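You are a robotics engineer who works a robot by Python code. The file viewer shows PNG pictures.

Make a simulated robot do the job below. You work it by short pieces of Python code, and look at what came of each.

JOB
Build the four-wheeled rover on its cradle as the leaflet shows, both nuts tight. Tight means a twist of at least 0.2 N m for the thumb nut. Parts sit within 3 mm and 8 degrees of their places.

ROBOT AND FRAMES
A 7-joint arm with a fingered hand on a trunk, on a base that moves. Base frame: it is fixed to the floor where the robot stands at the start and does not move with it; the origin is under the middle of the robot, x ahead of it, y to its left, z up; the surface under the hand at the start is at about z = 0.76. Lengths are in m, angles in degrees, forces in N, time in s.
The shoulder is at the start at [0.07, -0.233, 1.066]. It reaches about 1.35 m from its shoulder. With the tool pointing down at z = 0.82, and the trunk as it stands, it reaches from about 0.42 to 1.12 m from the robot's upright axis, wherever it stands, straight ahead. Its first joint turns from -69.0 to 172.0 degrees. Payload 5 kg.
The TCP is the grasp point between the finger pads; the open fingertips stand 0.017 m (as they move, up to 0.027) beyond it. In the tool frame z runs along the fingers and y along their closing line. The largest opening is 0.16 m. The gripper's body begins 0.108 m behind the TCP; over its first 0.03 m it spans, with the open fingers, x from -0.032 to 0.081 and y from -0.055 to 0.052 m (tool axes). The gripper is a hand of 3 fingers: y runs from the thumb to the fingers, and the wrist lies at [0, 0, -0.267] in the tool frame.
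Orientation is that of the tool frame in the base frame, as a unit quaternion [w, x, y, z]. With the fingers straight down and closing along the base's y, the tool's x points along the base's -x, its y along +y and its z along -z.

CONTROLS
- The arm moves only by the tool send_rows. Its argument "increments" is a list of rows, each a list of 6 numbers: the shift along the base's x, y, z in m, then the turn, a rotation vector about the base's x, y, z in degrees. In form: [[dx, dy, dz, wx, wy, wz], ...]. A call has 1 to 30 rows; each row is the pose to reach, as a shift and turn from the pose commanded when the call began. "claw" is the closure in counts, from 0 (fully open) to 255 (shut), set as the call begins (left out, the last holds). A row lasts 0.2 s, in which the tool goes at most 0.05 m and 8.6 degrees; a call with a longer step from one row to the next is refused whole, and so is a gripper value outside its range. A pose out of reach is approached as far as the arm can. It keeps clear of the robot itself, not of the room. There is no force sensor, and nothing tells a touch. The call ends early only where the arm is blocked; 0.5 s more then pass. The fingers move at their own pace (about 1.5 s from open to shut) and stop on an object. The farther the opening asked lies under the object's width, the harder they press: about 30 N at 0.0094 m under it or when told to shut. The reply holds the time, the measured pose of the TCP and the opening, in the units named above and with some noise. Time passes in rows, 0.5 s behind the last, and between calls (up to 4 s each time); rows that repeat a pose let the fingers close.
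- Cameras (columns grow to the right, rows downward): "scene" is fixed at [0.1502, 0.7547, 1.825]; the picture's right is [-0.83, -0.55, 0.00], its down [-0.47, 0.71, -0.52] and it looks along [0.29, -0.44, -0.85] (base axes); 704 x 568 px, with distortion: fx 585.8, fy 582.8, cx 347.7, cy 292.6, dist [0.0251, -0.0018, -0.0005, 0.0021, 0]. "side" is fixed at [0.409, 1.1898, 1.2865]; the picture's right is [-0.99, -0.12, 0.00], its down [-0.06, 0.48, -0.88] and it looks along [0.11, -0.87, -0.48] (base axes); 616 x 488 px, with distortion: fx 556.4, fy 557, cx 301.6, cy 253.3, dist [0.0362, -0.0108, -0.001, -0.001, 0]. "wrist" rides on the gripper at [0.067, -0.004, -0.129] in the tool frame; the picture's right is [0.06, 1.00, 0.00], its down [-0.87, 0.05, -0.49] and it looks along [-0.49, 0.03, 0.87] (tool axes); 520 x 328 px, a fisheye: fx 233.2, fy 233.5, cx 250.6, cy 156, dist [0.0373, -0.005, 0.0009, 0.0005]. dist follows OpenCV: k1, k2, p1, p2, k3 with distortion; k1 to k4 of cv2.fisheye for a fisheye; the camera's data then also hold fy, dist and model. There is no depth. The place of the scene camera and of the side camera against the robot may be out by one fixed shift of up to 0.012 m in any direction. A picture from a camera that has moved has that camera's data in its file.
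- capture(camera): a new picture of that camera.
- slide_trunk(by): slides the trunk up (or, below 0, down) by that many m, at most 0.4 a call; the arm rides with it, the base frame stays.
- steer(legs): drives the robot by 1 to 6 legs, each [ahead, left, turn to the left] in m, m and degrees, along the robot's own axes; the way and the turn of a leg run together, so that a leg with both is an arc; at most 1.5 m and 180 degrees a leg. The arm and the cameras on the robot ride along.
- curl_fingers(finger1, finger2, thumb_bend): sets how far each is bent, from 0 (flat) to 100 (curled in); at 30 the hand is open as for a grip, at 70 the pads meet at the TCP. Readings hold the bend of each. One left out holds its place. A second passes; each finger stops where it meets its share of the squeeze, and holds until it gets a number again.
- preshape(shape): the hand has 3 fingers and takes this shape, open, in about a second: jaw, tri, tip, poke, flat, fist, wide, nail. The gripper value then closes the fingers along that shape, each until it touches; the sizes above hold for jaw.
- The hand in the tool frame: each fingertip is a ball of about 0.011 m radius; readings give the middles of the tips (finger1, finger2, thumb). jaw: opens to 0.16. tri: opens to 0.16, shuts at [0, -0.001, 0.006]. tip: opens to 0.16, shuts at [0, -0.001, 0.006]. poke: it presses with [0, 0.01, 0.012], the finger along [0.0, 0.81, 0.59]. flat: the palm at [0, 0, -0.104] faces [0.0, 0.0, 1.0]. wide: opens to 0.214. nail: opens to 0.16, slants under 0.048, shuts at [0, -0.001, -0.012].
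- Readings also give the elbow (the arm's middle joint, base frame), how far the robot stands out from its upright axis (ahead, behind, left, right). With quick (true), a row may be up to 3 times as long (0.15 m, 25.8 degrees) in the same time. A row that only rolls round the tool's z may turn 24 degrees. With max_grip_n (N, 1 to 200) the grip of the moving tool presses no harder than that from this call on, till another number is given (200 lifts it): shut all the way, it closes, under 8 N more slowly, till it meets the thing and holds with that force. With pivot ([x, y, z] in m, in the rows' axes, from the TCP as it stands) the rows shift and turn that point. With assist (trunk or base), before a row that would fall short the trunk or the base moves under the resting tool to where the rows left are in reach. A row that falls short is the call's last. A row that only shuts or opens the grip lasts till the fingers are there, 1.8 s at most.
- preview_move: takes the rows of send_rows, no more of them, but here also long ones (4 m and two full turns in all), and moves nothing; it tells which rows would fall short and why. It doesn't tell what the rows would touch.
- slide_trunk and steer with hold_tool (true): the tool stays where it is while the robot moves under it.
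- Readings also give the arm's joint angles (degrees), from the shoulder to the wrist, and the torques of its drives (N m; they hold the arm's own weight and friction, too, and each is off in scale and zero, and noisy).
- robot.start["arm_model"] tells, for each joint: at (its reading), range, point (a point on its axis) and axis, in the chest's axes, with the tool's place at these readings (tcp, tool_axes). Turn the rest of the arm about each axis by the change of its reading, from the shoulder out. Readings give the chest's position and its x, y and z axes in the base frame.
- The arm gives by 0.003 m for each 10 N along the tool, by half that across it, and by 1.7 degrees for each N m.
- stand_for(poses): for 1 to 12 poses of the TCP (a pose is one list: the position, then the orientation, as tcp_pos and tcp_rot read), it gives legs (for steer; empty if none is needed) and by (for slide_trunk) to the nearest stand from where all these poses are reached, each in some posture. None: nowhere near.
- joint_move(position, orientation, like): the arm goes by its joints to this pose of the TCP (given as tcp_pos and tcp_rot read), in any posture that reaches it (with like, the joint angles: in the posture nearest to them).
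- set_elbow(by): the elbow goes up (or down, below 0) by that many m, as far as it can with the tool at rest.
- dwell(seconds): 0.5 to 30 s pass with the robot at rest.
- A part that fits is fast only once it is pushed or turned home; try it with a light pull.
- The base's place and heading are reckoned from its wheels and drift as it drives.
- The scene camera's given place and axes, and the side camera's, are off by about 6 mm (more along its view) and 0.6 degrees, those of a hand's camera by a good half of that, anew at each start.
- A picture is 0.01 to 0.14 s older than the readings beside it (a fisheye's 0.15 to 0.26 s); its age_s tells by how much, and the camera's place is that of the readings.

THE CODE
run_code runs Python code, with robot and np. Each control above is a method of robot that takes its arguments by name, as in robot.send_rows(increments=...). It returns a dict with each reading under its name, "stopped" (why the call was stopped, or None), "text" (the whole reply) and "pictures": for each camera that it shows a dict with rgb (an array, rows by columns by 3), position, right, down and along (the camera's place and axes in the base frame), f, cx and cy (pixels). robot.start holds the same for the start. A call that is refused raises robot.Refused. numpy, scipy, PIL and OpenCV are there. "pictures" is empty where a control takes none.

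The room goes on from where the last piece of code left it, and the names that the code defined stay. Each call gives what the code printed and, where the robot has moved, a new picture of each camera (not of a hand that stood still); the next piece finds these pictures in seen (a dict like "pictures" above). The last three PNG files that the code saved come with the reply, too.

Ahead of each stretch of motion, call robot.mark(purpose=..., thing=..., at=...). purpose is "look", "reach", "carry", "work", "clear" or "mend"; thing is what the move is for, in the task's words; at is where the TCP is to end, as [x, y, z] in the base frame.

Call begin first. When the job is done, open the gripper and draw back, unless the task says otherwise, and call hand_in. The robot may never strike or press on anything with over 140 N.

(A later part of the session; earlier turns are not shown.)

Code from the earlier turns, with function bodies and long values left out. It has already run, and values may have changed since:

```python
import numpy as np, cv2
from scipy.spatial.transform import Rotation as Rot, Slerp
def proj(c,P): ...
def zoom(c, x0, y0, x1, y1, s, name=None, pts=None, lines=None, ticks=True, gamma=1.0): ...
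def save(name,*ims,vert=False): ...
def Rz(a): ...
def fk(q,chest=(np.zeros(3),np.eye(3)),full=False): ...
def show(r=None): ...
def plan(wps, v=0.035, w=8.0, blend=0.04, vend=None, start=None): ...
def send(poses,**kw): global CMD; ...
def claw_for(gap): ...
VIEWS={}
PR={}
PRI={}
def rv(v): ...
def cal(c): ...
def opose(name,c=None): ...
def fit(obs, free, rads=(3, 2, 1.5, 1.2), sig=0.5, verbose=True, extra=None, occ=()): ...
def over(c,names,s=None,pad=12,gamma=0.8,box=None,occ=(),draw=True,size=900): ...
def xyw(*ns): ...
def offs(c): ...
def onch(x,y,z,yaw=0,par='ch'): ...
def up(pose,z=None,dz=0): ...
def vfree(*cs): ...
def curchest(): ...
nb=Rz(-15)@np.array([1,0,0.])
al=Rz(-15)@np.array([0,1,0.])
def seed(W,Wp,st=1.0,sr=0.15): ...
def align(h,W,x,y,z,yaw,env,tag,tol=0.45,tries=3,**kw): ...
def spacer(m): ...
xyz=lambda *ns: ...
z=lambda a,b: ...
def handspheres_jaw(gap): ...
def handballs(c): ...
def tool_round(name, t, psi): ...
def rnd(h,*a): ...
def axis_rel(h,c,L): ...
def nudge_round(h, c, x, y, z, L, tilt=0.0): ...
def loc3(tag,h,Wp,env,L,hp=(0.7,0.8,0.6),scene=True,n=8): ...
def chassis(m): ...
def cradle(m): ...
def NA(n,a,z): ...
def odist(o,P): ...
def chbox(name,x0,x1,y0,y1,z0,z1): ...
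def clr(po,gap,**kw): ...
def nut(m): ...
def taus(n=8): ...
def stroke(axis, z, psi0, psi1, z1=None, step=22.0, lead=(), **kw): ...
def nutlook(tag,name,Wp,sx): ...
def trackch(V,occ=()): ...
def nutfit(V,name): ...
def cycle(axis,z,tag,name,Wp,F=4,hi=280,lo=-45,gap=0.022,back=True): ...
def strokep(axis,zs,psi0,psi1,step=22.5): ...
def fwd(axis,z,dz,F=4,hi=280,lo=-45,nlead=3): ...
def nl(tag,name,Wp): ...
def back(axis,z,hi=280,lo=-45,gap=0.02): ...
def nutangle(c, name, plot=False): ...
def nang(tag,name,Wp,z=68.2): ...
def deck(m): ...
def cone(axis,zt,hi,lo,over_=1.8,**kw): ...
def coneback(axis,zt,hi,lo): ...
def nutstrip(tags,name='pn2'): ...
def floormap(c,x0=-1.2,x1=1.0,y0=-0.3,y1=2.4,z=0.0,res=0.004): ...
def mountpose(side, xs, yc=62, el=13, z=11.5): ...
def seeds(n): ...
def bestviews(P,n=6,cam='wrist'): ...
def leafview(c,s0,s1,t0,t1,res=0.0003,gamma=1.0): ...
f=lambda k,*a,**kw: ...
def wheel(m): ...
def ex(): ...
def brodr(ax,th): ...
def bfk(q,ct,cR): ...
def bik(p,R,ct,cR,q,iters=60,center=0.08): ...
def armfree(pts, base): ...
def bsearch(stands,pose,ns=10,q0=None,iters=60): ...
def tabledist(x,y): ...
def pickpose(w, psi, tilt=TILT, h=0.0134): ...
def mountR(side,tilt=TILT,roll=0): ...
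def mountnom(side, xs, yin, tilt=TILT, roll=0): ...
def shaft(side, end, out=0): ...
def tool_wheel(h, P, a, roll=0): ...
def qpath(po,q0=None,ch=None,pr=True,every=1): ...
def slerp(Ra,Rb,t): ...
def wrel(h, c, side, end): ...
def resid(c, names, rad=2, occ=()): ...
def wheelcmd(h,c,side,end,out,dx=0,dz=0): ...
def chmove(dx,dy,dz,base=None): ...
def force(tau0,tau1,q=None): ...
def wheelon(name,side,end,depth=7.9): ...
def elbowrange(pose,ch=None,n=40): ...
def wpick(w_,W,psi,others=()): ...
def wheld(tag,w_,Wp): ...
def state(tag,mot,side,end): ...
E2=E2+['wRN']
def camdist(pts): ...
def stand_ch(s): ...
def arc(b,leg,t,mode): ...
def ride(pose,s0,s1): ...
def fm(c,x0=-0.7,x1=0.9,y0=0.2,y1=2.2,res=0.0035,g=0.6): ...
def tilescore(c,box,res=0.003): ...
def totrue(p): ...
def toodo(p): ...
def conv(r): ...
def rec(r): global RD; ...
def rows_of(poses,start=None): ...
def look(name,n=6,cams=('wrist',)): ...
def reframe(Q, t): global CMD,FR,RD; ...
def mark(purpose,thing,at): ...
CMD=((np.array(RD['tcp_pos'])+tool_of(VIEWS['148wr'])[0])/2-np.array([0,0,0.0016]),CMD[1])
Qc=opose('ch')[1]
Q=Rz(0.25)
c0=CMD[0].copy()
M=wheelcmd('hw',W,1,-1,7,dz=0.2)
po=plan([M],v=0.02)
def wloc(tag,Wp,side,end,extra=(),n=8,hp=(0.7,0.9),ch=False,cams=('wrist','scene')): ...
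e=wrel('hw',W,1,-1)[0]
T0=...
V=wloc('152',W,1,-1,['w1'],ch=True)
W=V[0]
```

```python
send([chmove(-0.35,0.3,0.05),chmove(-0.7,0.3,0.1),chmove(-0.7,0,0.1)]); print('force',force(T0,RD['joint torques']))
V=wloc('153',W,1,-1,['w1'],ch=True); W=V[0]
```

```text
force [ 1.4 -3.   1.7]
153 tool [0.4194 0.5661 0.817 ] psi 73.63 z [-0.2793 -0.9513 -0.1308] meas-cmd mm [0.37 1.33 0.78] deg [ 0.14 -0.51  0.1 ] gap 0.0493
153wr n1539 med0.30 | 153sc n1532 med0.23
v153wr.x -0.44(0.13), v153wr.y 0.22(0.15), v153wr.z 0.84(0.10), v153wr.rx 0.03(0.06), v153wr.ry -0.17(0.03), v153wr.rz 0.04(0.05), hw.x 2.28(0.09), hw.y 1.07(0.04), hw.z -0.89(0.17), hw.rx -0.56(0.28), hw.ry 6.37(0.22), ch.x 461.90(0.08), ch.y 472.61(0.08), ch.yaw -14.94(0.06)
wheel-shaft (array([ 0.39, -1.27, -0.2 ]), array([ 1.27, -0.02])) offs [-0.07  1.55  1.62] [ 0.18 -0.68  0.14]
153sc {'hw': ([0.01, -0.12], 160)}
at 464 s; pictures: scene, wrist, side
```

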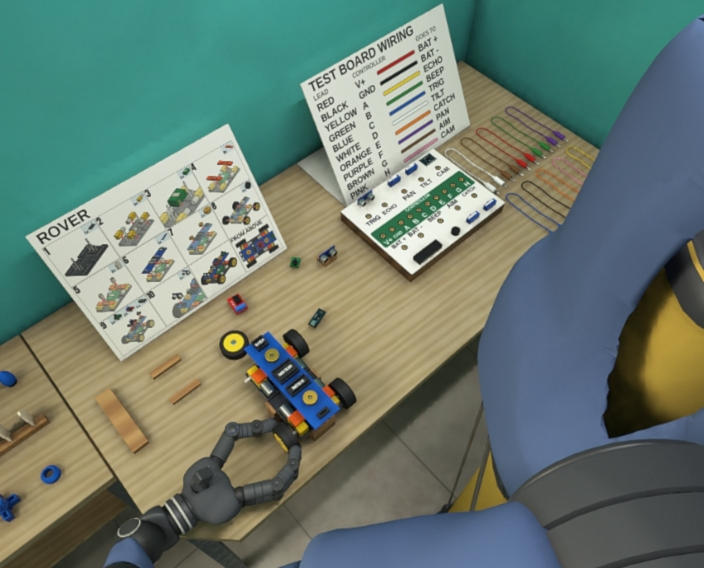

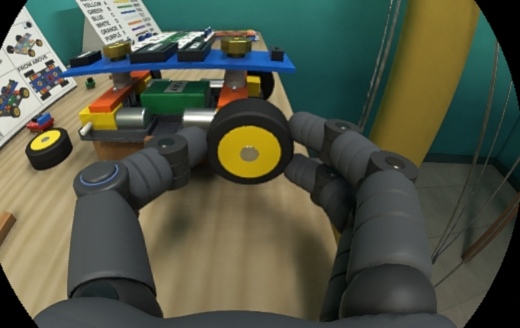

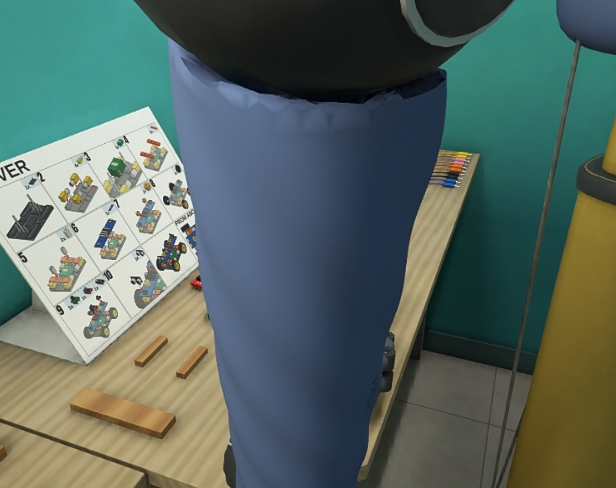

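```python
c=VIEWS['149wr']; keepP=dict(PR); keepI=dict(PRI)
for k,v in zip(xyw('ch'),(462.02,472.66,-15.28)): PR[k]=v
save('a.png',zoom(c,222,72,262,104,15,gamma=1.3),over(c,['pD'],box=(222,72,262,104),s=15,gamma=1.3,occ=E2+['hw']))
d=cal(c); print(proj(d,shaft(1,-1)[0]),proj(d,shaft(1,-1,-13.77)[0]))
g=c['rgb'][88:100,238:253].astype(int); print(g[...,2])
PR.update(keepP)
c=VIEWS['148si']
for k,v in zip(xyw('ch'),(462.02,472.66,-15.28)): PR[k]=v
save('b.png',zoom(c,340,308,372,338,18,gamma=1.2),over(c,['pD'],box=(340,308,372,338),s=18,gamma=1.2,occ=E2))
PR.update(keepP)
```

```text
[244.625   97.7061] [245.2339  91.9382]
[[ 15  15  14  14  16  14  16  18  17  13  15  14  14  14  14]
 [ 15  14  12  13  16  21  31  38  34  22  18  14  13  13  14]
 [ 17  14  12  15  21  43  68  82  75  50  30  18  12  12  16]
 [ 14  10  11  21  41  85 125 144 132  94  50  23  11  11  14]
 [ 10   8  12  26  56 113 156 172 161 121  65  26  10   8  12]
 [  7   8  15  32  68 130 169 180 170 134  73  29  13  10  11]
 [ 10  12  20  38  78 140 175 184 174 139  77  34  18  15  14]
 [ 27  28  33  52  91 153 187 196 183 143  81  40  27  25  23]
 [ 47  46  51  66 104 162 194 202 186 139  81  49  41  40  39]
 [ 34  30  28  39  77 119 136 136 120  84  49  33  29  29  28]
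 [ 33  29  26  28  44  60  65  63  57  43  32  28  27  27  26]
 [ 39  38  37  37  37  37  37  38  38  37  37  36  37  36  36]]
at 464 s; pictures: a.png, b.png
```

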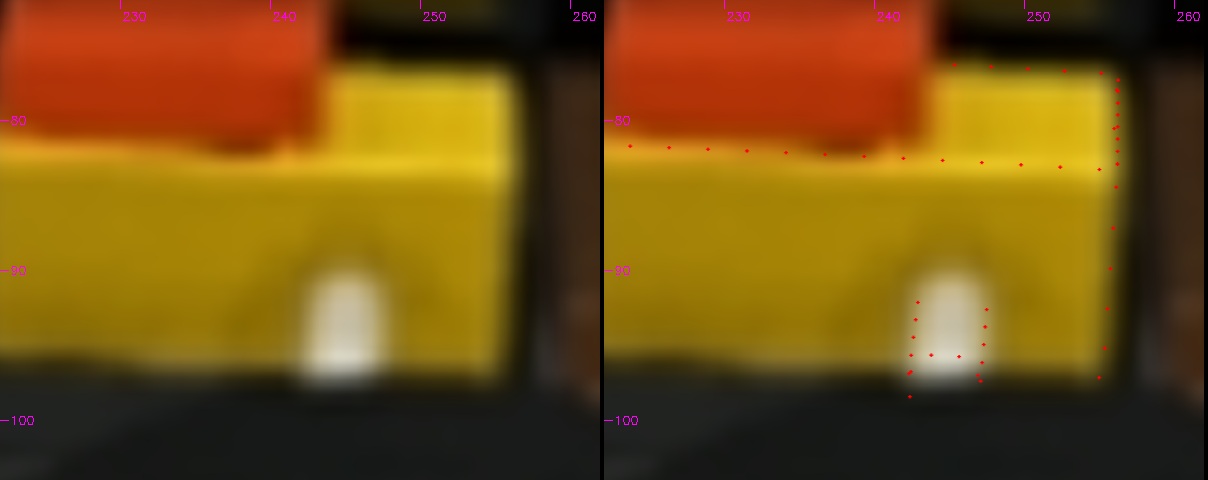

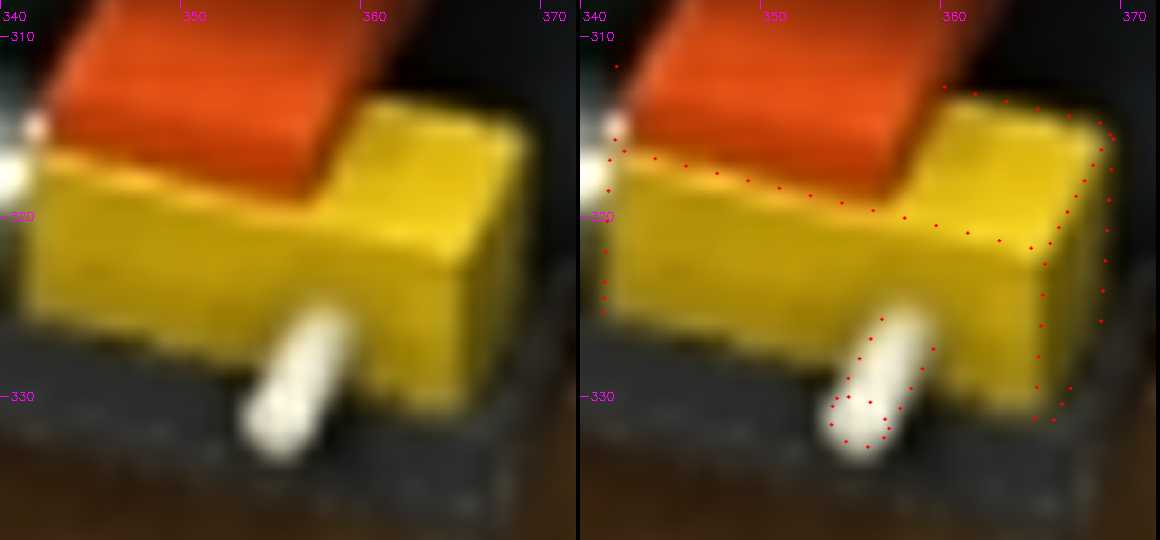

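```python
Qc=opose('ch')[1]
a=chmove(0,3.2,0); Rn=rv(Qc[:,0]*-0.9)@CMD[1]; b=shaft(1,-1)[0]
a2=(a[0]+(rv(Qc[:,0]*-0.9)@(a[0]-b)-(a[0]-b))+Qc@np.array([-0.3,0,0.1])*1e-3,Rn)
mark('mend','third wheel',a2[0])
send([chmove(0,2,0),a2,a2]); print('force',force(T0,RD['joint torques']))
V=wloc('154',W,1,-1,['w1'],ch=True); W=V[0]
```

```text
force [ 0.3 -0.9 -0.2]
154 tool [0.4212 0.5691 0.816 ] psi 73.71 z [-0.2792 -0.9537 -0.1118] meas-cmd mm [1.56 1.21 0.05] deg [ 0.02 -0.22  0.17] gap 0.0493
154wr n1545 med0.32 | 154sc n1543 med0.24
v154wr.x -1.16(0.14), v154wr.y -1.15(0.15), v154wr.z 1.46(0.10), v154wr.rx 0.02(0.06), v154wr.ry -0.19(0.03), v154wr.rz -0.08(0.05), hw.x 2.33(0.10), hw.y 1.05(0.04), hw.z -1.13(0.17), hw.rx -0.70(0.28), hw.ry 7.16(0.22), ch.x 461.96(0.08), ch.y 472.59(0.08), ch.yaw -14.88(0.06)
wheel-shaft (array([0.95, 0.43, 0.08]), array([-0.62,  0.02])) offs [0.4  0.06 1.51] [ 0.04 -0.41  0.1 ]
154sc {'hw': ([-0.1, -0.22], 164)}
at 465 s; pictures: scene, wrist, side
```

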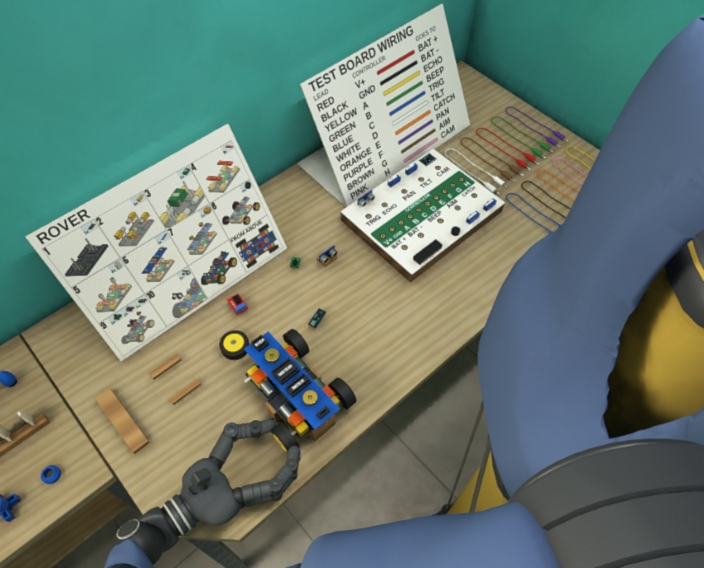

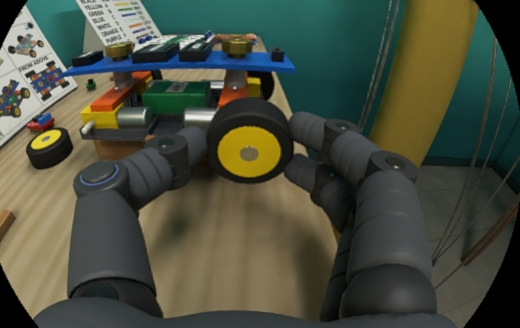

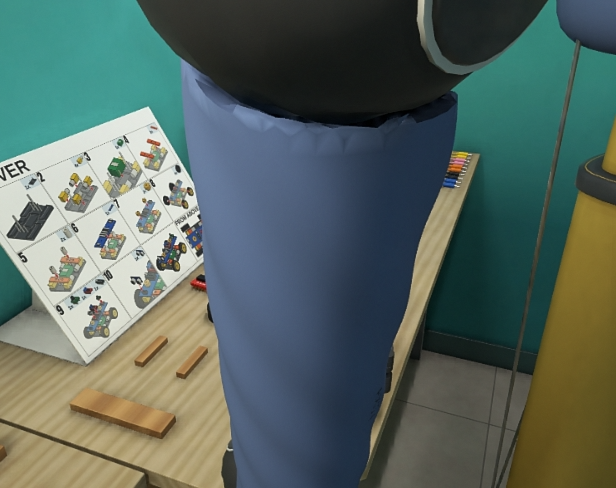

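```python
mark('carry','third wheel',tool_wheel('hw',*shaft(1,-1,-7.9))[0])
send([chmove(-0.9,0.2,0)]*2)
V=wloc('155',W,1,-1,['w1'],ch=True); W=V[0]; e=wrel('hw',W,1,-1)[0]; T0=np.array(RD['joint torques'])
if np.hypot(e[0],e[2])<0.4:
    send([chmove(-0.5*e[0],-d,-0.5*e[2]) for d in(1.2,2.4,e[1]+2.9,e[1]+2.9)]); print('force',force(T0,RD['joint torques']))
    V=wloc('156',W,1,-1,['w1'],ch=True); W=V[0]
```

```text
155 tool [0.4182 0.569  0.8172] psi 73.81 z [-0.2777 -0.9542 -0.1114] meas-cmd mm [-0.62  0.64  1.3 ] deg [ 0.02 -0.15  0.27] gap 0.0493
155wr n1540 med0.29 | 155sc n1550 med0.24
v155wr.x 0.20(0.13), v155wr.y -0.62(0.15), v155wr.z 1.33(0.10), v155wr.rx 0.01(0.06), v155wr.ry -0.19(0.03), v155wr.rz -0.08(0.05), hw.x 2.21(0.09), hw.y 1.02(0.04), hw.z -0.91(0.17), hw.rx -0.62(0.27), hw.ry 7.08(0.21), ch.x 461.95(0.08), ch.y 472.60(0.08), ch.yaw -14.93(0.06)
wheel-shaft (array([-0.73,  0.51,  1.33]), array([-0.57,  0.09])) offs [-0.42  0.02  2.63] [ 0.03 -0.34  0.19]
155sc {'hw': ([0.04, -0.01], 164)}
at 466 s; pictures: scene, wrist, side
```

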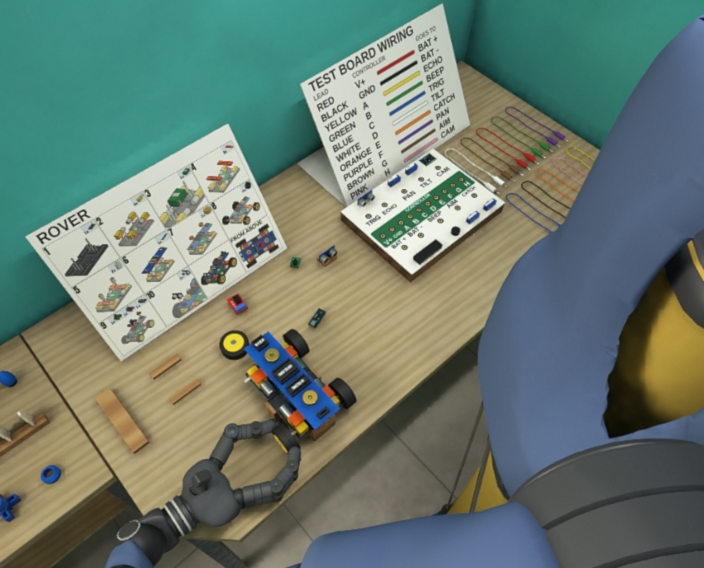

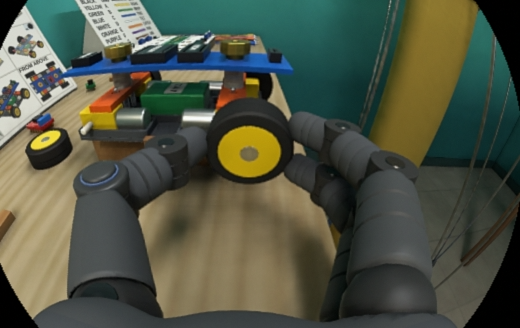

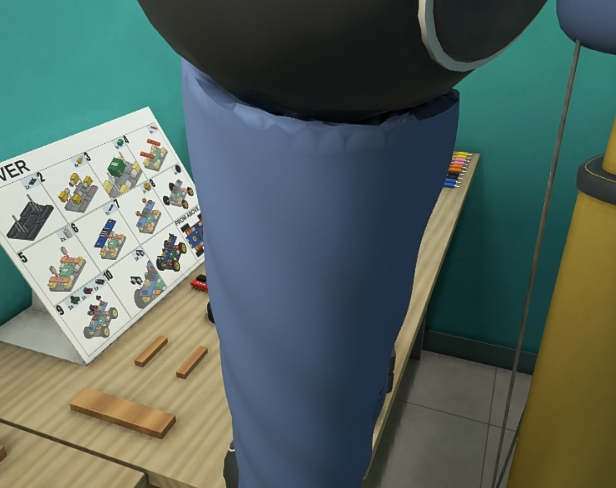

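```python
send([chmove(0.15,-0.5,-0.15),chmove(0.3,-1.0,-0.3),chmove(0.3,-1.0,-0.3)]); print('force',force(T0,RD['joint torques']),RD['joint angles'])
V=wloc('156',W,1,-1,['w1'],ch=True); W=V[0]; e=wrel('hw',W,1,-1)[0]
```

```text
force [-0.1 -1.6 -1.2] [19.4, 70.6, -126.4, 86.6, -40.0, 53.5, 36.5]
156 tool [0.4197 0.5678 0.8171] psi 73.69 z [-0.2796 -0.9537 -0.1107] meas-cmd mm [0.91 0.5  1.48] deg [-0.02 -0.16  0.16] gap 0.0493
156wr n1531 med0.29 | 156sc n1536 med0.24
v156wr.x -1.29(0.14), v156wr.y 0.19(0.15), v156wr.z 0.94(0.10), v156wr.rx 0.02(0.06), v156wr.ry -0.18(0.03), v156wr.rz 0.02(0.05), hw.x 2.27(0.10), hw.y 1.05(0.04), hw.z -1.01(0.17), hw.rx -0.68(0.27), hw.ry 7.24(0.22), ch.x 461.97(0.08), ch.y 472.58(0.08), ch.yaw -14.95(0.06)
wheel-shaft (array([-0.63,  0.06,  0.82]), array([-0.75,  0.14])) offs [-0.38  0.68  2.42] [-0.   -0.35  0.17]
156sc {'hw': ([-0.03, -0.11], 164)}
at 466 s; pictures: scene, wrist, side
```

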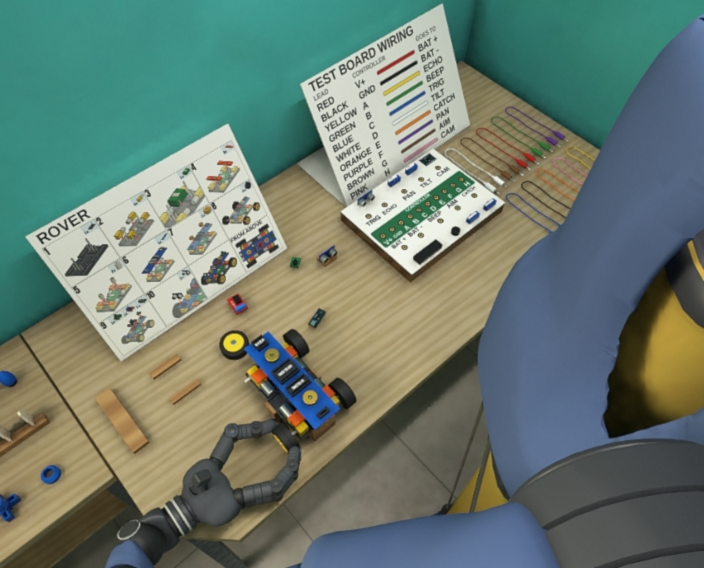

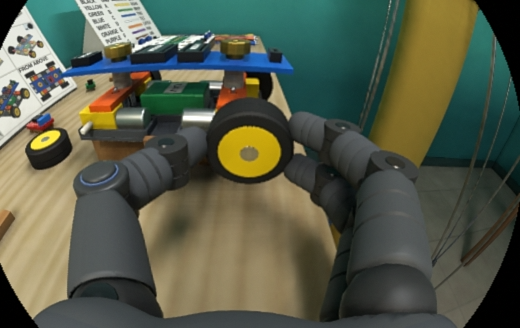

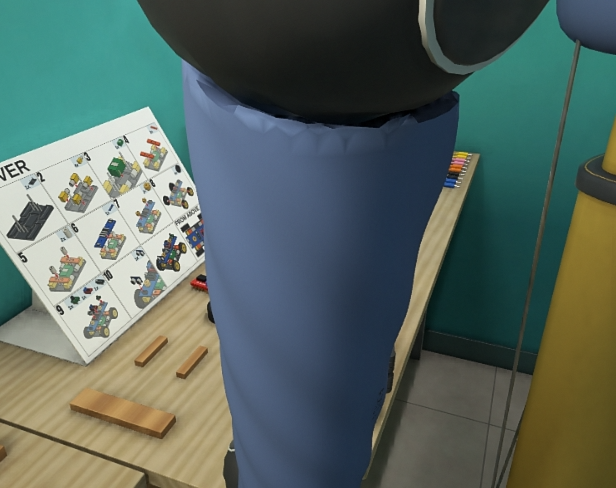

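```python
send([chmove(0.2,-0.3,-0.3),chmove(0.4,-0.6,-0.6),chmove(0.4,-0.6,-0.6)]); print('force',force(T0,RD['joint torques']),RD['joint angles'])
V=wloc('157',W,1,-1,['w1'],ch=True); W=V[0]; e=wrel('hw',W,1,-1)[0]
if np.hypot(e[0],e[2])<0.4:
    send([chmove(-0.5*e[0],-d,-0.5*e[2]) for d in(1.0,2.0,e[1]+3.2,e[1]+3.2)]); print('force',force(T0,RD['joint torques']))
    V=wloc('158',W,1,-1,['w1'],ch=True); W=V[0]
```

```text
force [-0.1 -0.1 -0.6] [19.2, 70.4, -126.4, 86.4, -39.9, 53.6, 36.5]
157 tool [0.4196 0.5661 0.8172] psi 73.68 z [-0.2794 -0.9537 -0.1113] meas-cmd mm [ 0.55 -0.54  2.1 ] deg [-0.03 -0.29  0.15] gap 0.0493
157wr n1514 med0.29 | 157sc n1537 med0.24
v157wr.x -0.54(0.14), v157wr.y 1.23(0.15), v157wr.z 0.70(0.10), v157wr.rx 0.07(0.06), v157wr.ry -0.06(0.03), v157wr.rz 0.02(0.05), hw.x 2.33(0.10), hw.y 1.06(0.04), hw.z -1.13(0.17), hw.rx -0.69(0.27), hw.ry 7.11(0.22), ch.x 461.96(0.08), ch.y 472.55(0.08), ch.yaw -14.93(0.06)
wheel-shaft (array([ 0.16, -0.5 ,  0.45]), array([-0.58,  0.13])) offs [0.01 0.68 2.8 ] [ 0.04 -0.35  0.17]
157sc {'hw': ([-0.09, -0.22], 164)}
at 467 s; pictures: scene, wrist, side
```

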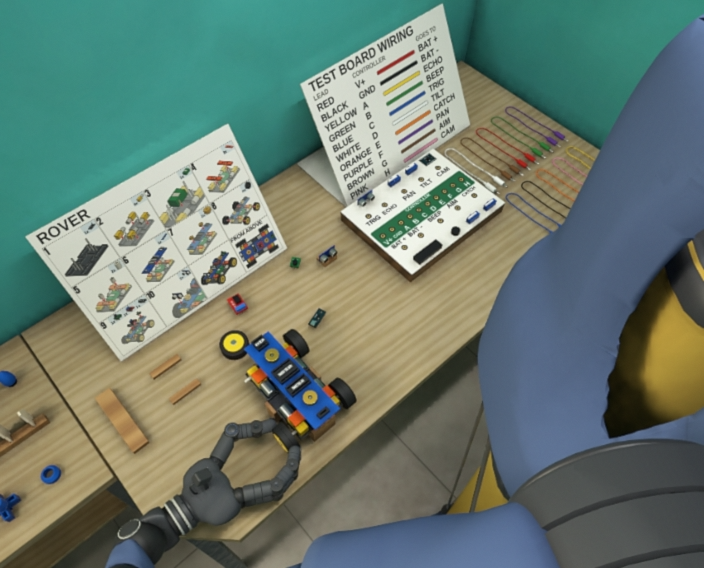

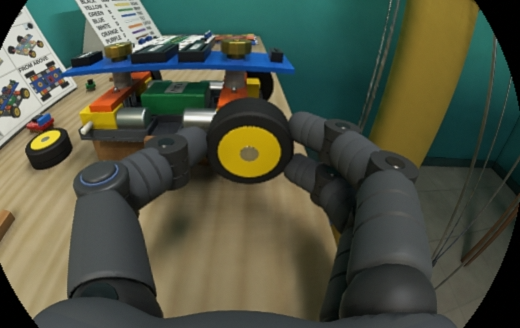

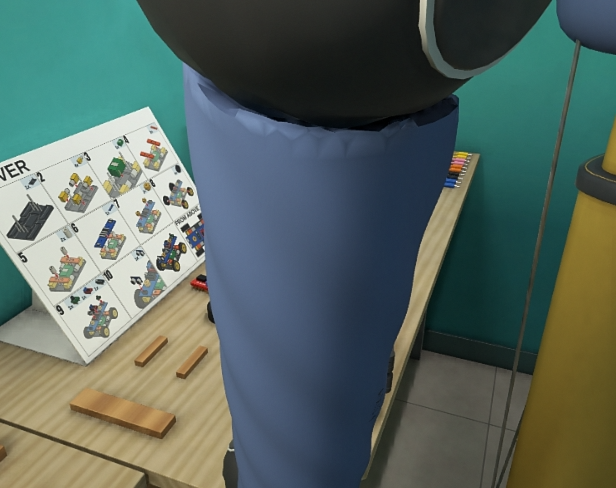

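```python
send([chmove(-0.05,-d,-0.3) for d in(0.7,1.6,2.6,2.6)]); print('force',force(T0,RD['joint torques']))
V=wloc('158',W,1,-1,['w1'],ch=True); W=V[0]
```

```text
force [ 0.1 -1.3 -0.8]
158 tool [0.4188 0.5653 0.8154] psi 73.67 z [-0.2798 -0.9536 -0.111 ] meas-cmd mm [0.45 1.14 0.64] deg [-0.02 -0.2   0.14] gap 0.0493
158wr n1529 med0.30 | 158sc n1523 med0.24
v158wr.x -0.49(0.13), v158wr.y -0.20(0.15), v158wr.z 1.17(0.09), v158wr.rx -0.00(0.06), v158wr.ry -0.16(0.03), v158wr.rz 0.01(0.05), hw.x 2.30(0.10), hw.y 1.04(0.04), hw.z -1.08(0.17), hw.rx -0.65(0.28), hw.ry 7.25(0.22), ch.x 461.92(0.08), ch.y 472.55(0.08), ch.yaw -14.93(0.06)
wheel-shaft (array([ 0.04, -2.8 , -0.71]), array([-0.78,  0.07])) offs [-0.04  0.94  1.81] [-0.02 -0.36  0.15]
158sc {'hw': ([-0.02, -0.15], 160)}
at 468 s; pictures: scene, wrist, side
```

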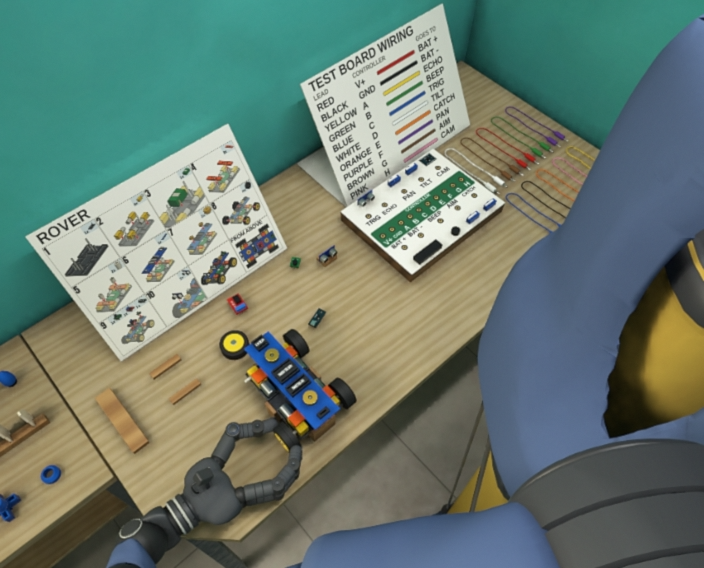

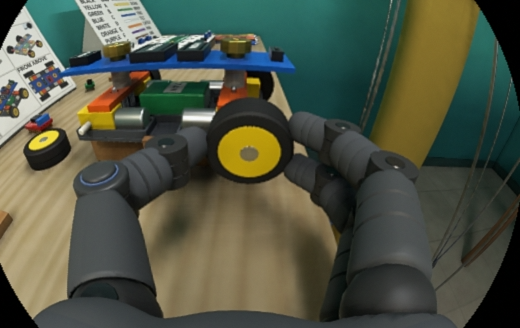

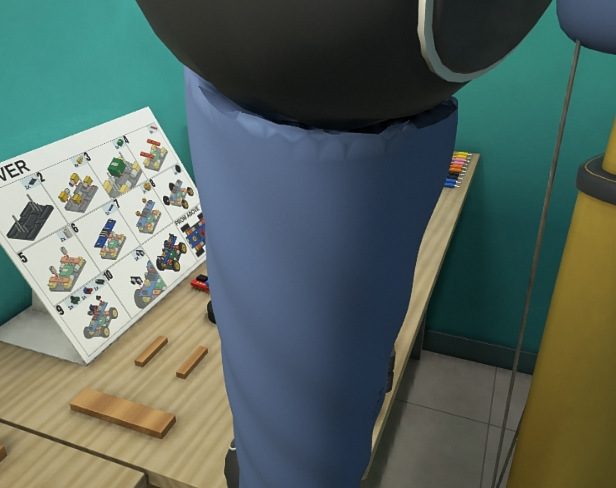

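```python
mark('work','third wheel',chmove(0,-6,0)[0]); T0=(T0+np.array(RD['joint torques']))/2
send([chmove(0,-d,0.4) for d in(1.8,3.6,5.3,6.8,8.2,9.5,10.8,10.8)]); print('force',force(T0,RD['joint torques']))
V=wloc('159',W,1,-1,['w1'],ch=True,hp=(1.5,1.2)); W=V[0]; print(resid(V[1],['cr']))
```

```text
force [-1.2 -9.9  0.9]
159 tool [0.4156 0.558  0.8171] psi 73.81 z [-0.2776 -0.954  -0.1136] meas-cmd mm [0.09 4.32 1.93] deg [ 0.15 -0.17  0.27] gap 0.0496
159wr n1498 med0.31 | 159sc n1494 med0.23
v159wr.x 0.51(0.13), v159wr.y 0.78(0.15), v159wr.z -0.15(0.09), v159wr.rx -0.07(0.06), v159wr.ry -0.21(0.03), v159wr.rz 0.10(0.05), hw.x 2.03(0.09), hw.y 1.29(0.04), hw.z -0.17(0.17), hw.rx -1.37(0.28), hw.ry 5.90(0.22), ch.x 461.83(0.08), ch.y 472.46(0.08), ch.yaw -14.75(0.06)
wheel-shaft (array([-0.08, -8.23, -0.53]), array([0.68, 0.82])) offs [0.6  5.09 1.77] [ 0.08 -0.39  0.37]
159sc {'hw': ([0.01, -0.05], 157)}
{'cr': ([0.03, -0.15], 169)}
at 470 s; pictures: scene, wrist, side
```

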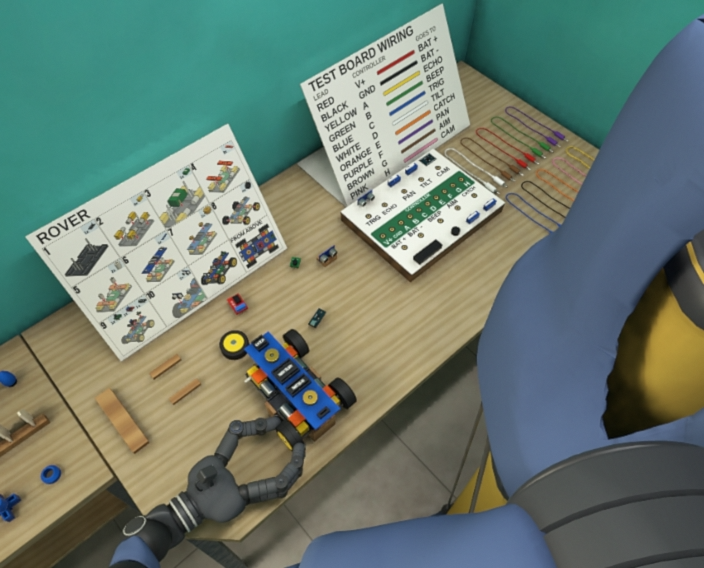

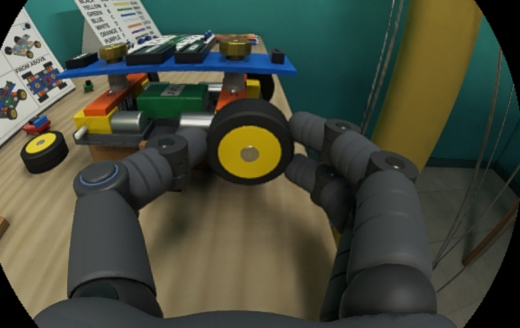

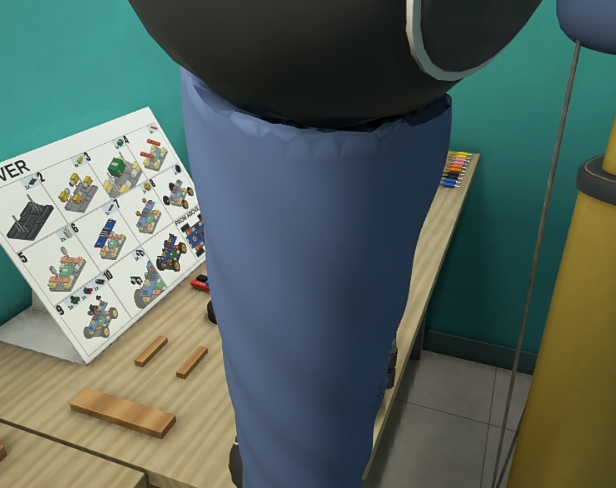

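```python
send([chmove(0,d,0) for d in(2.4,4.8,6.8,8.6,8.6)]); print('force',force(T0,RD['joint torques']))
V=wloc('160',W,1,-1,['w1'],ch=True,hp=(1.5,1.2)); W=V[0]
```

```text
force [-1.1  2.1  1.6]
160 tool [0.4177 0.5609 0.8172] psi 73.72 z [-0.2791 -0.9537 -0.1119] meas-cmd mm [-0.04 -1.16  2.03] deg [ 0.04 -0.2   0.18] gap 0.0493
160wr n1525 med0.31 | 160sc n1489 med0.24
v160wr.x -0.39(0.13), v160wr.y 0.21(0.15), v160wr.z -0.04(0.09), v160wr.rx 0.00(0.06), v160wr.ry -0.21(0.03), v160wr.rz 0.05(0.05), hw.x 2.24(0.10), hw.y 1.14(0.05), hw.z -1.23(0.18), hw.rx -1.09(0.28), hw.ry 5.84(0.23), ch.x 462.12(0.08), ch.y 473.12(0.08), ch.yaw -15.24(0.06)
wheel-shaft (array([-0.08, -8.05, -0.65]), array([0.7 , 0.89])) offs [-0.43 -0.95  2.  ] [ 0.04 -0.41  0.23]
160sc {'hw': ([0.06, -0.16], 157)}
at 471 s; pictures: scene, wrist, side
```

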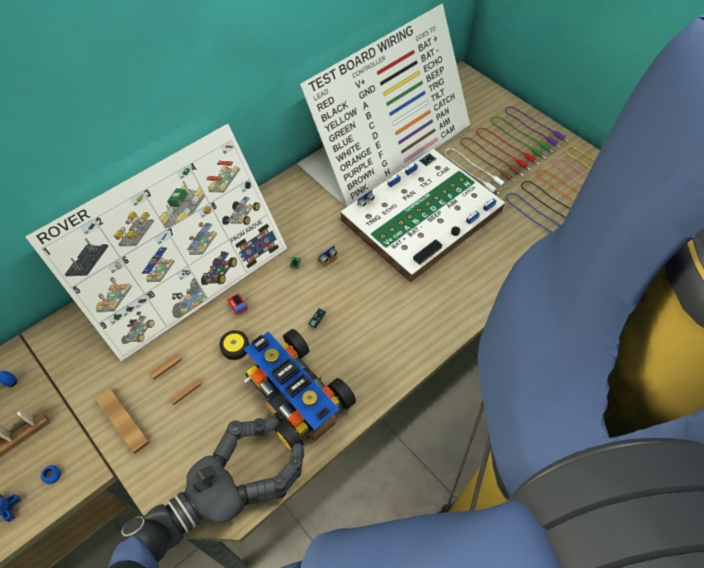

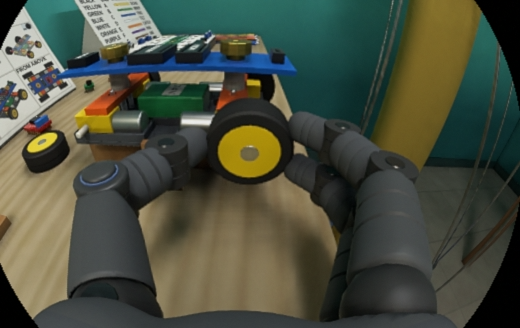

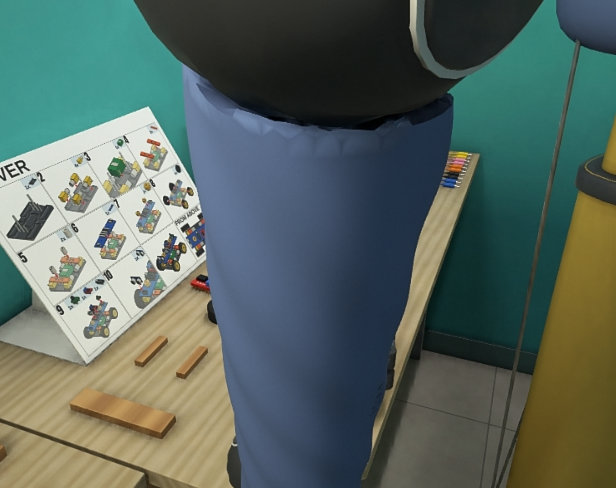

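```python
print(wheelon('wLN',1,-1,8.05)); E2=E2+['wLN']
q0=np.array(RD['joint angles']); c0=curchest(); nowL=[c0[0][0],c0[0][1],126.56,c0[0][2]-1.0654]
for psi in(-45,-30,-15,0,15,30,45):
    po=pickpose('w1',psi,9); r=bsearch([nowL],po,ns=1,q0=[q0]); print(psi,np.round(r[0],1),np.round(r[1][0]),np.round(r[2][0,3],2),end=' '); clr([po],0.076,q0=r[1][0],skip=('w1',),lim=0.05)
```

```text
[-67.1877  72.1232  11.5632]
-45 [16.3] [ -42.   71. -103.   97.   49.  -22.  156.] [0.54 0.85 1.36] {'chassis': (29.3, 0, 30), 'cradX': (27.7, 0, 28), 'deck': (7.9, 0, 32), 'skB': (11.4, 0, 33), 'shF': (43.1, 0, 29), 'stF': (45.1, 0, 30), 'stud2': (44.7, 0, 36), 'wRF': (20.5, 0, 30), 'rail1': (33.6, 0, 2), 'rail2': (34.6, 0, 2)} rows 1 ik err 0.0000 margin (16.3, 0, array([ -42.,   71., -103.,   97.,   49.,  -22.,  156.])) q end [ -42.   71. -103.   97.   49.  -22.  156.]
-30 [26.1] [ -40.   70. -106.   97.   52.  -25.  140.] [0.54 0.85 1.35] {'chassis': (44.1, 0, 30), 'cradX': (43.6, 0, 28), 'deck': (21.6, 0, 32), 'skM': (43.8, 0, 43), 'skB': (23.1, 0, 36), 'stud2': (28.8, 0, 43), 'wRF': (30.8, 0, 30), 'rail1': (34.2, 0, 14), 'rail2': (24.0, 0, 2)} rows 1 ik err 0.0000 margin (25.5, 0, array([ -40.,   70., -105.,   97.,   52.,  -25.,  140.])) q end [ -40.   70. -105.   97.   52.  -25.  140.]
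-15 [26.2] [ -40.   69. -107.   96.   55.  -27.  124.] [0.54 0.84 1.34] {'deck': (31.8, 0, 43), 'skM': (39.6, 0, 43), 'skB': (23.7, 0, 43), 'red': (43.8, 0, 24), 'stud2': (18.4, 0, 43), 'wRF': (46.7, 0, 32), 'rail1': (39.7, 0, 14), 'rail2': (23.5, 0, 2)} rows 1 ik err 0.0000 margin (25.6, 0, array([ -40.,   69., -107.,   97.,   55.,  -27.,  124.])) q end [ -40.   69. -107.   97.   55.  -27.  124.]
0 [25.3] [ -41.   67. -107.   96.   59.  -28.  107.] [0.54 0.83 1.34] {'chassis': (40.6, 0, 8), 'deck': (24.3, 0, 10), 'skM': (42.9, 0, 43), 'skB': (23.1, 0, 43), 'shF': (48.9, 0, 6), 'red': (30.6, 0, 25), 'stud2': (18.4, 0, 43), 'rail1': (49.6, 0, 13), 'rail2': (26.9, 0, 14)} rows 1 ik err 0.0000 margin (24.8, 0, array([ -41.,   68., -107.,   96.,   59.,  -28.,  107.])) q end [ -41.   68. -107.   96.   59.  -28.  107.]
15 [21.9] [ -42.   66. -107.   94.   62.  -29.   91.] [0.54 0.82 1.33] {'chassis': (23.2, 0, 6), 'cradX': (38.7, 0, 4), 'deck': (12.5, 0, 9), 'skB': (21.0, 0, 10), 'shF': (32.2, 0, 5), 'stF': (38.9, 0, 6), 'red': (17.9, 0, 25), 'stud2': (28.8, 0, 43), 'wRF': (49.7, 0, 43), 'rail2': (28.9, 0, 14)} rows 1 ik err 0.0000 margin (21.8, 0, array([ -42.,   67., -106.,   95.,   62.,  -29.,   91.])) q end [ -42.   67. -106.   95.   62.  -29.   91.]
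30 [18.8] [ -44.   65. -106.   93.   65.  -28.   75.] [0.55 0.8  1.33] {'chassis': (8.5, 0, 6), 'cradX': (20.7, 0, 4), 'deck': (-1.1, 0, 9), 'skB': (9.7, 0, 10), 'shF': (21.0, 0, 5), 'stF': (24.3, 0, 6), 'red': (9.7, 0, 25), 'stud2': (41.0, 0, 9), 'wRF': (46.8, 0, 43), 'rail2': (35.2, 0, 13)} rows 1 ik err 0.0000 margin (18.6, 0, array([ -44.,   65., -105.,   93.,   65.,  -28.,   75.])) q end [ -44.   65. -105.   93.   65.  -28.   75.]
45 [16.1] [ -45.   64. -104.   91.   68.  -26.   59.] [0.55 0.79 1.33] {'chassis': (2.9, 0, 5), 'cradX': (3.2, 0, 4), 'deck': (-8.5, 0, 8), 'skB': (-1.9, 0, 9), 'shF': (15.0, 0, 5), 'stF': (18.0, 0, 6), 'red': (8.9, 0, 25), 'stud2': (30.4, 0, 8), 'rail2': (45.9, 0, 12)} rows 1 ik err 0.0000 margin (15.9, 0, array([ -46.,   64., -104.,   91.,   68.,  -26.,   59.])) q end [ -46.   64. -104.   91.   68.  -26.   59.]
at 471 s; pictures: none, as the robot has not moved
```

```python
Qc=opose('ch')[1]
G1=pickpose('w1',-3,9); G1=(G1[0]-np.array([0,0,0.0015]),G1[1])
p0=chmove(0,36,4)
wps=[p0,(onch(70,125,62)[0],slerp(CMD[1],G1[1],0.55)),up((G1[0]+al*0.012+nb*0.004,G1[1]),dz=0.075),up(G1,dz=0.022)]
kw=dict(v=[0.02,0.04,0.04,0.025],w=7.5,blend=[0.02,0.06,0.035])
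po=plan(wps,**kw); qs=qpath(po,every=2); clr(po,0.076,lim=0.04); print(min([round(camdist(fk(q_,curchest(),True)[2][None])[0],2) for q_ in qs])); print(robot.preview_move(increments=rows_of(po))['text'])
```

```text
0 [0.421 0.574 0.816] [  18.   71. -124.   85.  -43.   55.   35.] dq 3 e 0.0000 m 23 free 0.043 elb [0.42 1.01 1.3 ]
2 [0.44  0.594 0.824] [  15.   75. -119.   85.  -43.   54.   37.] dq 5 e 0.0000 m 28 free 0.068 elb [0.45 1.   1.34]
4 [0.471 0.59  0.834] [   3.   82. -111.   90.  -27.   50.   52.] dq 9 e 0.0000 m 36 free 0.126 elb [0.48 0.99 1.4 ]
6 [0.502 0.585 0.845] [  -7.   87. -108.   94.   -7.   44.   68.] dq 10 e 0.0000 m 39 free 0.182 elb [0.5  0.98 1.45]
8 [0.532 0.578 0.854] [ -14.   89. -110.   97.   12.   36.   82.] dq 9 e 0.0000 m 37 free 0.234 elb [0.5  0.98 1.48]
10 [0.558 0.564 0.86 ] [ -21.   89. -112.   99.   28.   24.   92.] dq 7 e 0.0000 m 35 free 0.262 elb [0.5  0.97 1.48]
12 [0.583 0.54  0.862] [ -27.   86. -115.  101.   41.   10.   99.] dq 7 e 0.0000 m 32 free 0.261 elb [0.51 0.96 1.46]
14 [0.604 0.508 0.86 ] [ -33.   81. -115.  102.   52.   -5.  103.] dq 8 e 0.0000 m 32 free 0.265 elb [0.52 0.93 1.42]
16 [0.623 0.477 0.856] [ -39.   75. -114.  102.   61.  -20.  106.] dq 7 e 0.0000 m 23 free 0.271 elb [0.54 0.89 1.39]
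18 [0.631 0.454 0.83 ] [ -41.   71. -111.  100.   63.  -28.  108.] dq 2 e 0.0000 m 21 free 0.261 elb [0.54 0.85 1.36]
20 [0.627 0.449 0.805] [ -40.   69. -110.   98.   61.  -28.  110.] dq 1 e 0.0000 m 23 free 0.250 elb [0.54 0.84 1.35]
22 [0.627 0.449 0.803] [ -41.   69. -109.   98.   60.  -28.  110.] dq 0 e 0.0000 m 24 free 0.249 elb [0.54 0.84 1.35]
{'chassis': (20.5, 0, 24), 'cradY': (15.4, 0, 24), 'deck': (26.1, 12, 24), 'skB': (34.2, 13, 24), 'stN': (34.2, 0, 24), 'w1': (13.8, 22, 0), 'red': (35.6, 22, 24), 'stud2': (37.9, 22, 43), 'wLN': (10.9, 0, 0)} rows 23 ik err 0.0000 margin (20.8, 17, array([ -43.,   73., -108.,  102.,   63.,  -26.,  107.])) q end [ -43.   69. -106.   98.   60.  -28.  109.]
0.18
every row is in reach
fingertips at the last pose, as now bent (base frame): [[0.613, 0.446, 0.797], [0.642, 0.443, 0.802], [0.619, 0.374, 0.801]]
at 471 s; pictures: scene, wrist, side
```

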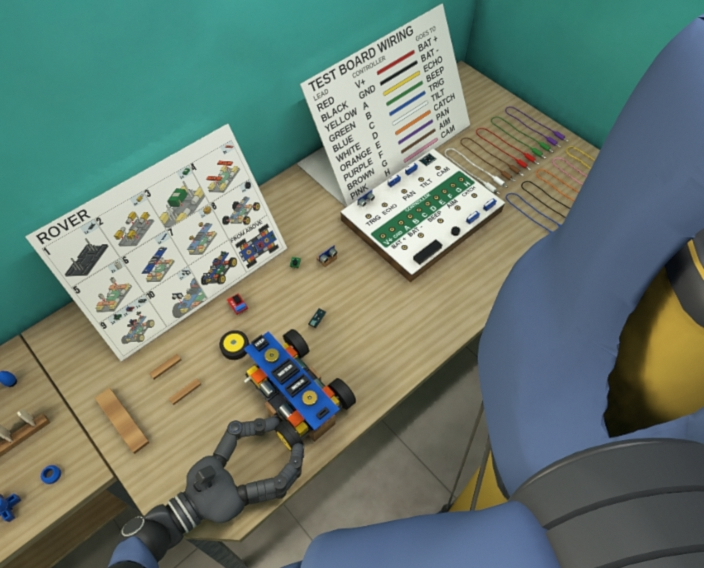

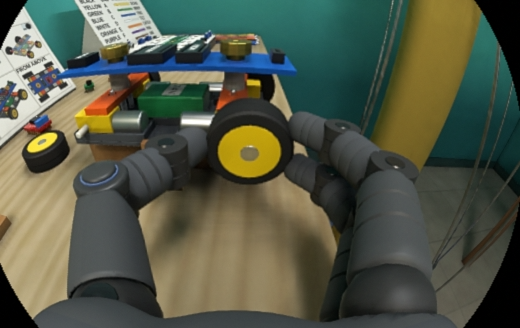

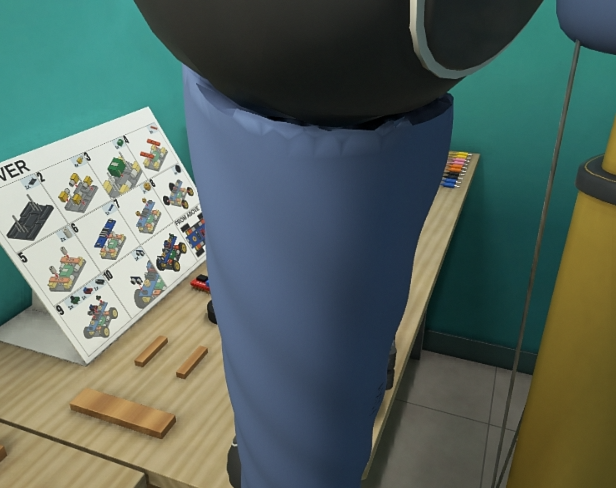

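```python
mark('clear','third wheel',p0[0]); send([CMD]+po[:2],claw=claw_for(0.076))
mark('reach','fourth wheel',G1[0]); ok=send(po[2:]); show(); print(RD['elbow'])
V=look('161',6,('wrist','side','scene')); W=V[0]; seed(W,VIEWS['150wr'],st=2.5,sr=0.3)
for k in xyw('ch'): PRI[k]=(PR[k],0.7 if k[-1]!='w' else 0.6)
fit([(V[2],E2)],xyw('ch'),rads=(1.5,1.0))
fit([(W,E2+['w1'])],vfree(W),rads=(5,4,3,2,1.2),verbose=2)
print('offs',np.round(offs(W)[0]*1e3,2),np.round(np.degrees(Rot.from_matrix(offs(W)[1]).as_rotvec()),2),resid(W,['w1','pd','ch','cr']))
save('a.png',over(W,['w1']+E2,box=(0,0,520,328),s=2.2))
```

```text
t 477.8 stop None p [0.6278 0.4499 0.8055] psi -3.00 z [ 0.1576 -0.0175 -0.9873] gap 0.0757 q [-33.1, 68.1, -119.2, 97.9, 62.9, -30.3, 111.3] 
  tau [-27.0, 34.32, -18.65, 5.53, -0.51, -0.3, -0.19] tips [[0.0148, 0.048, 0.0068], [-0.0147, 0.049, 0.0072], [0.0, -0.0499, 0.0046]] base [np.float64(-0.1186), np.float64(0.47), 126.56] chest [-0.1103, 0.4739, 1.5205]
[0.5223, 0.8488, 1.3286]
161 tool [0.6274 0.4506 0.8035] psi -3.08 z [ 0.1585 -0.0161 -0.9872] meas-cmd mm [0.44 1.85 0.56] deg [-0.45 -0.13 -0.08] gap 0.0757
161sc n1457 med0.24
ch.x 462.13(0.09), ch.y 473.16(0.08), ch.yaw -15.15(0.07)
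161wr n276 med0.26
v161wr.x 0.97(0.06), v161wr.y -1.25(0.04), v161wr.z 0.63(0.11), v161wr.rx -0.32(0.06), v161wr.ry -0.06(0.04), v161wr.rz -0.44(0.04)
offs [1.41 0.6  1.19] [-0.77 -0.19 -0.52] {'w1': ([0.07, -0.0], 201), 'pd': ([-0.88, -0.09], 62)}
at 478 s; pictures: scene, wrist, side, a.png
```

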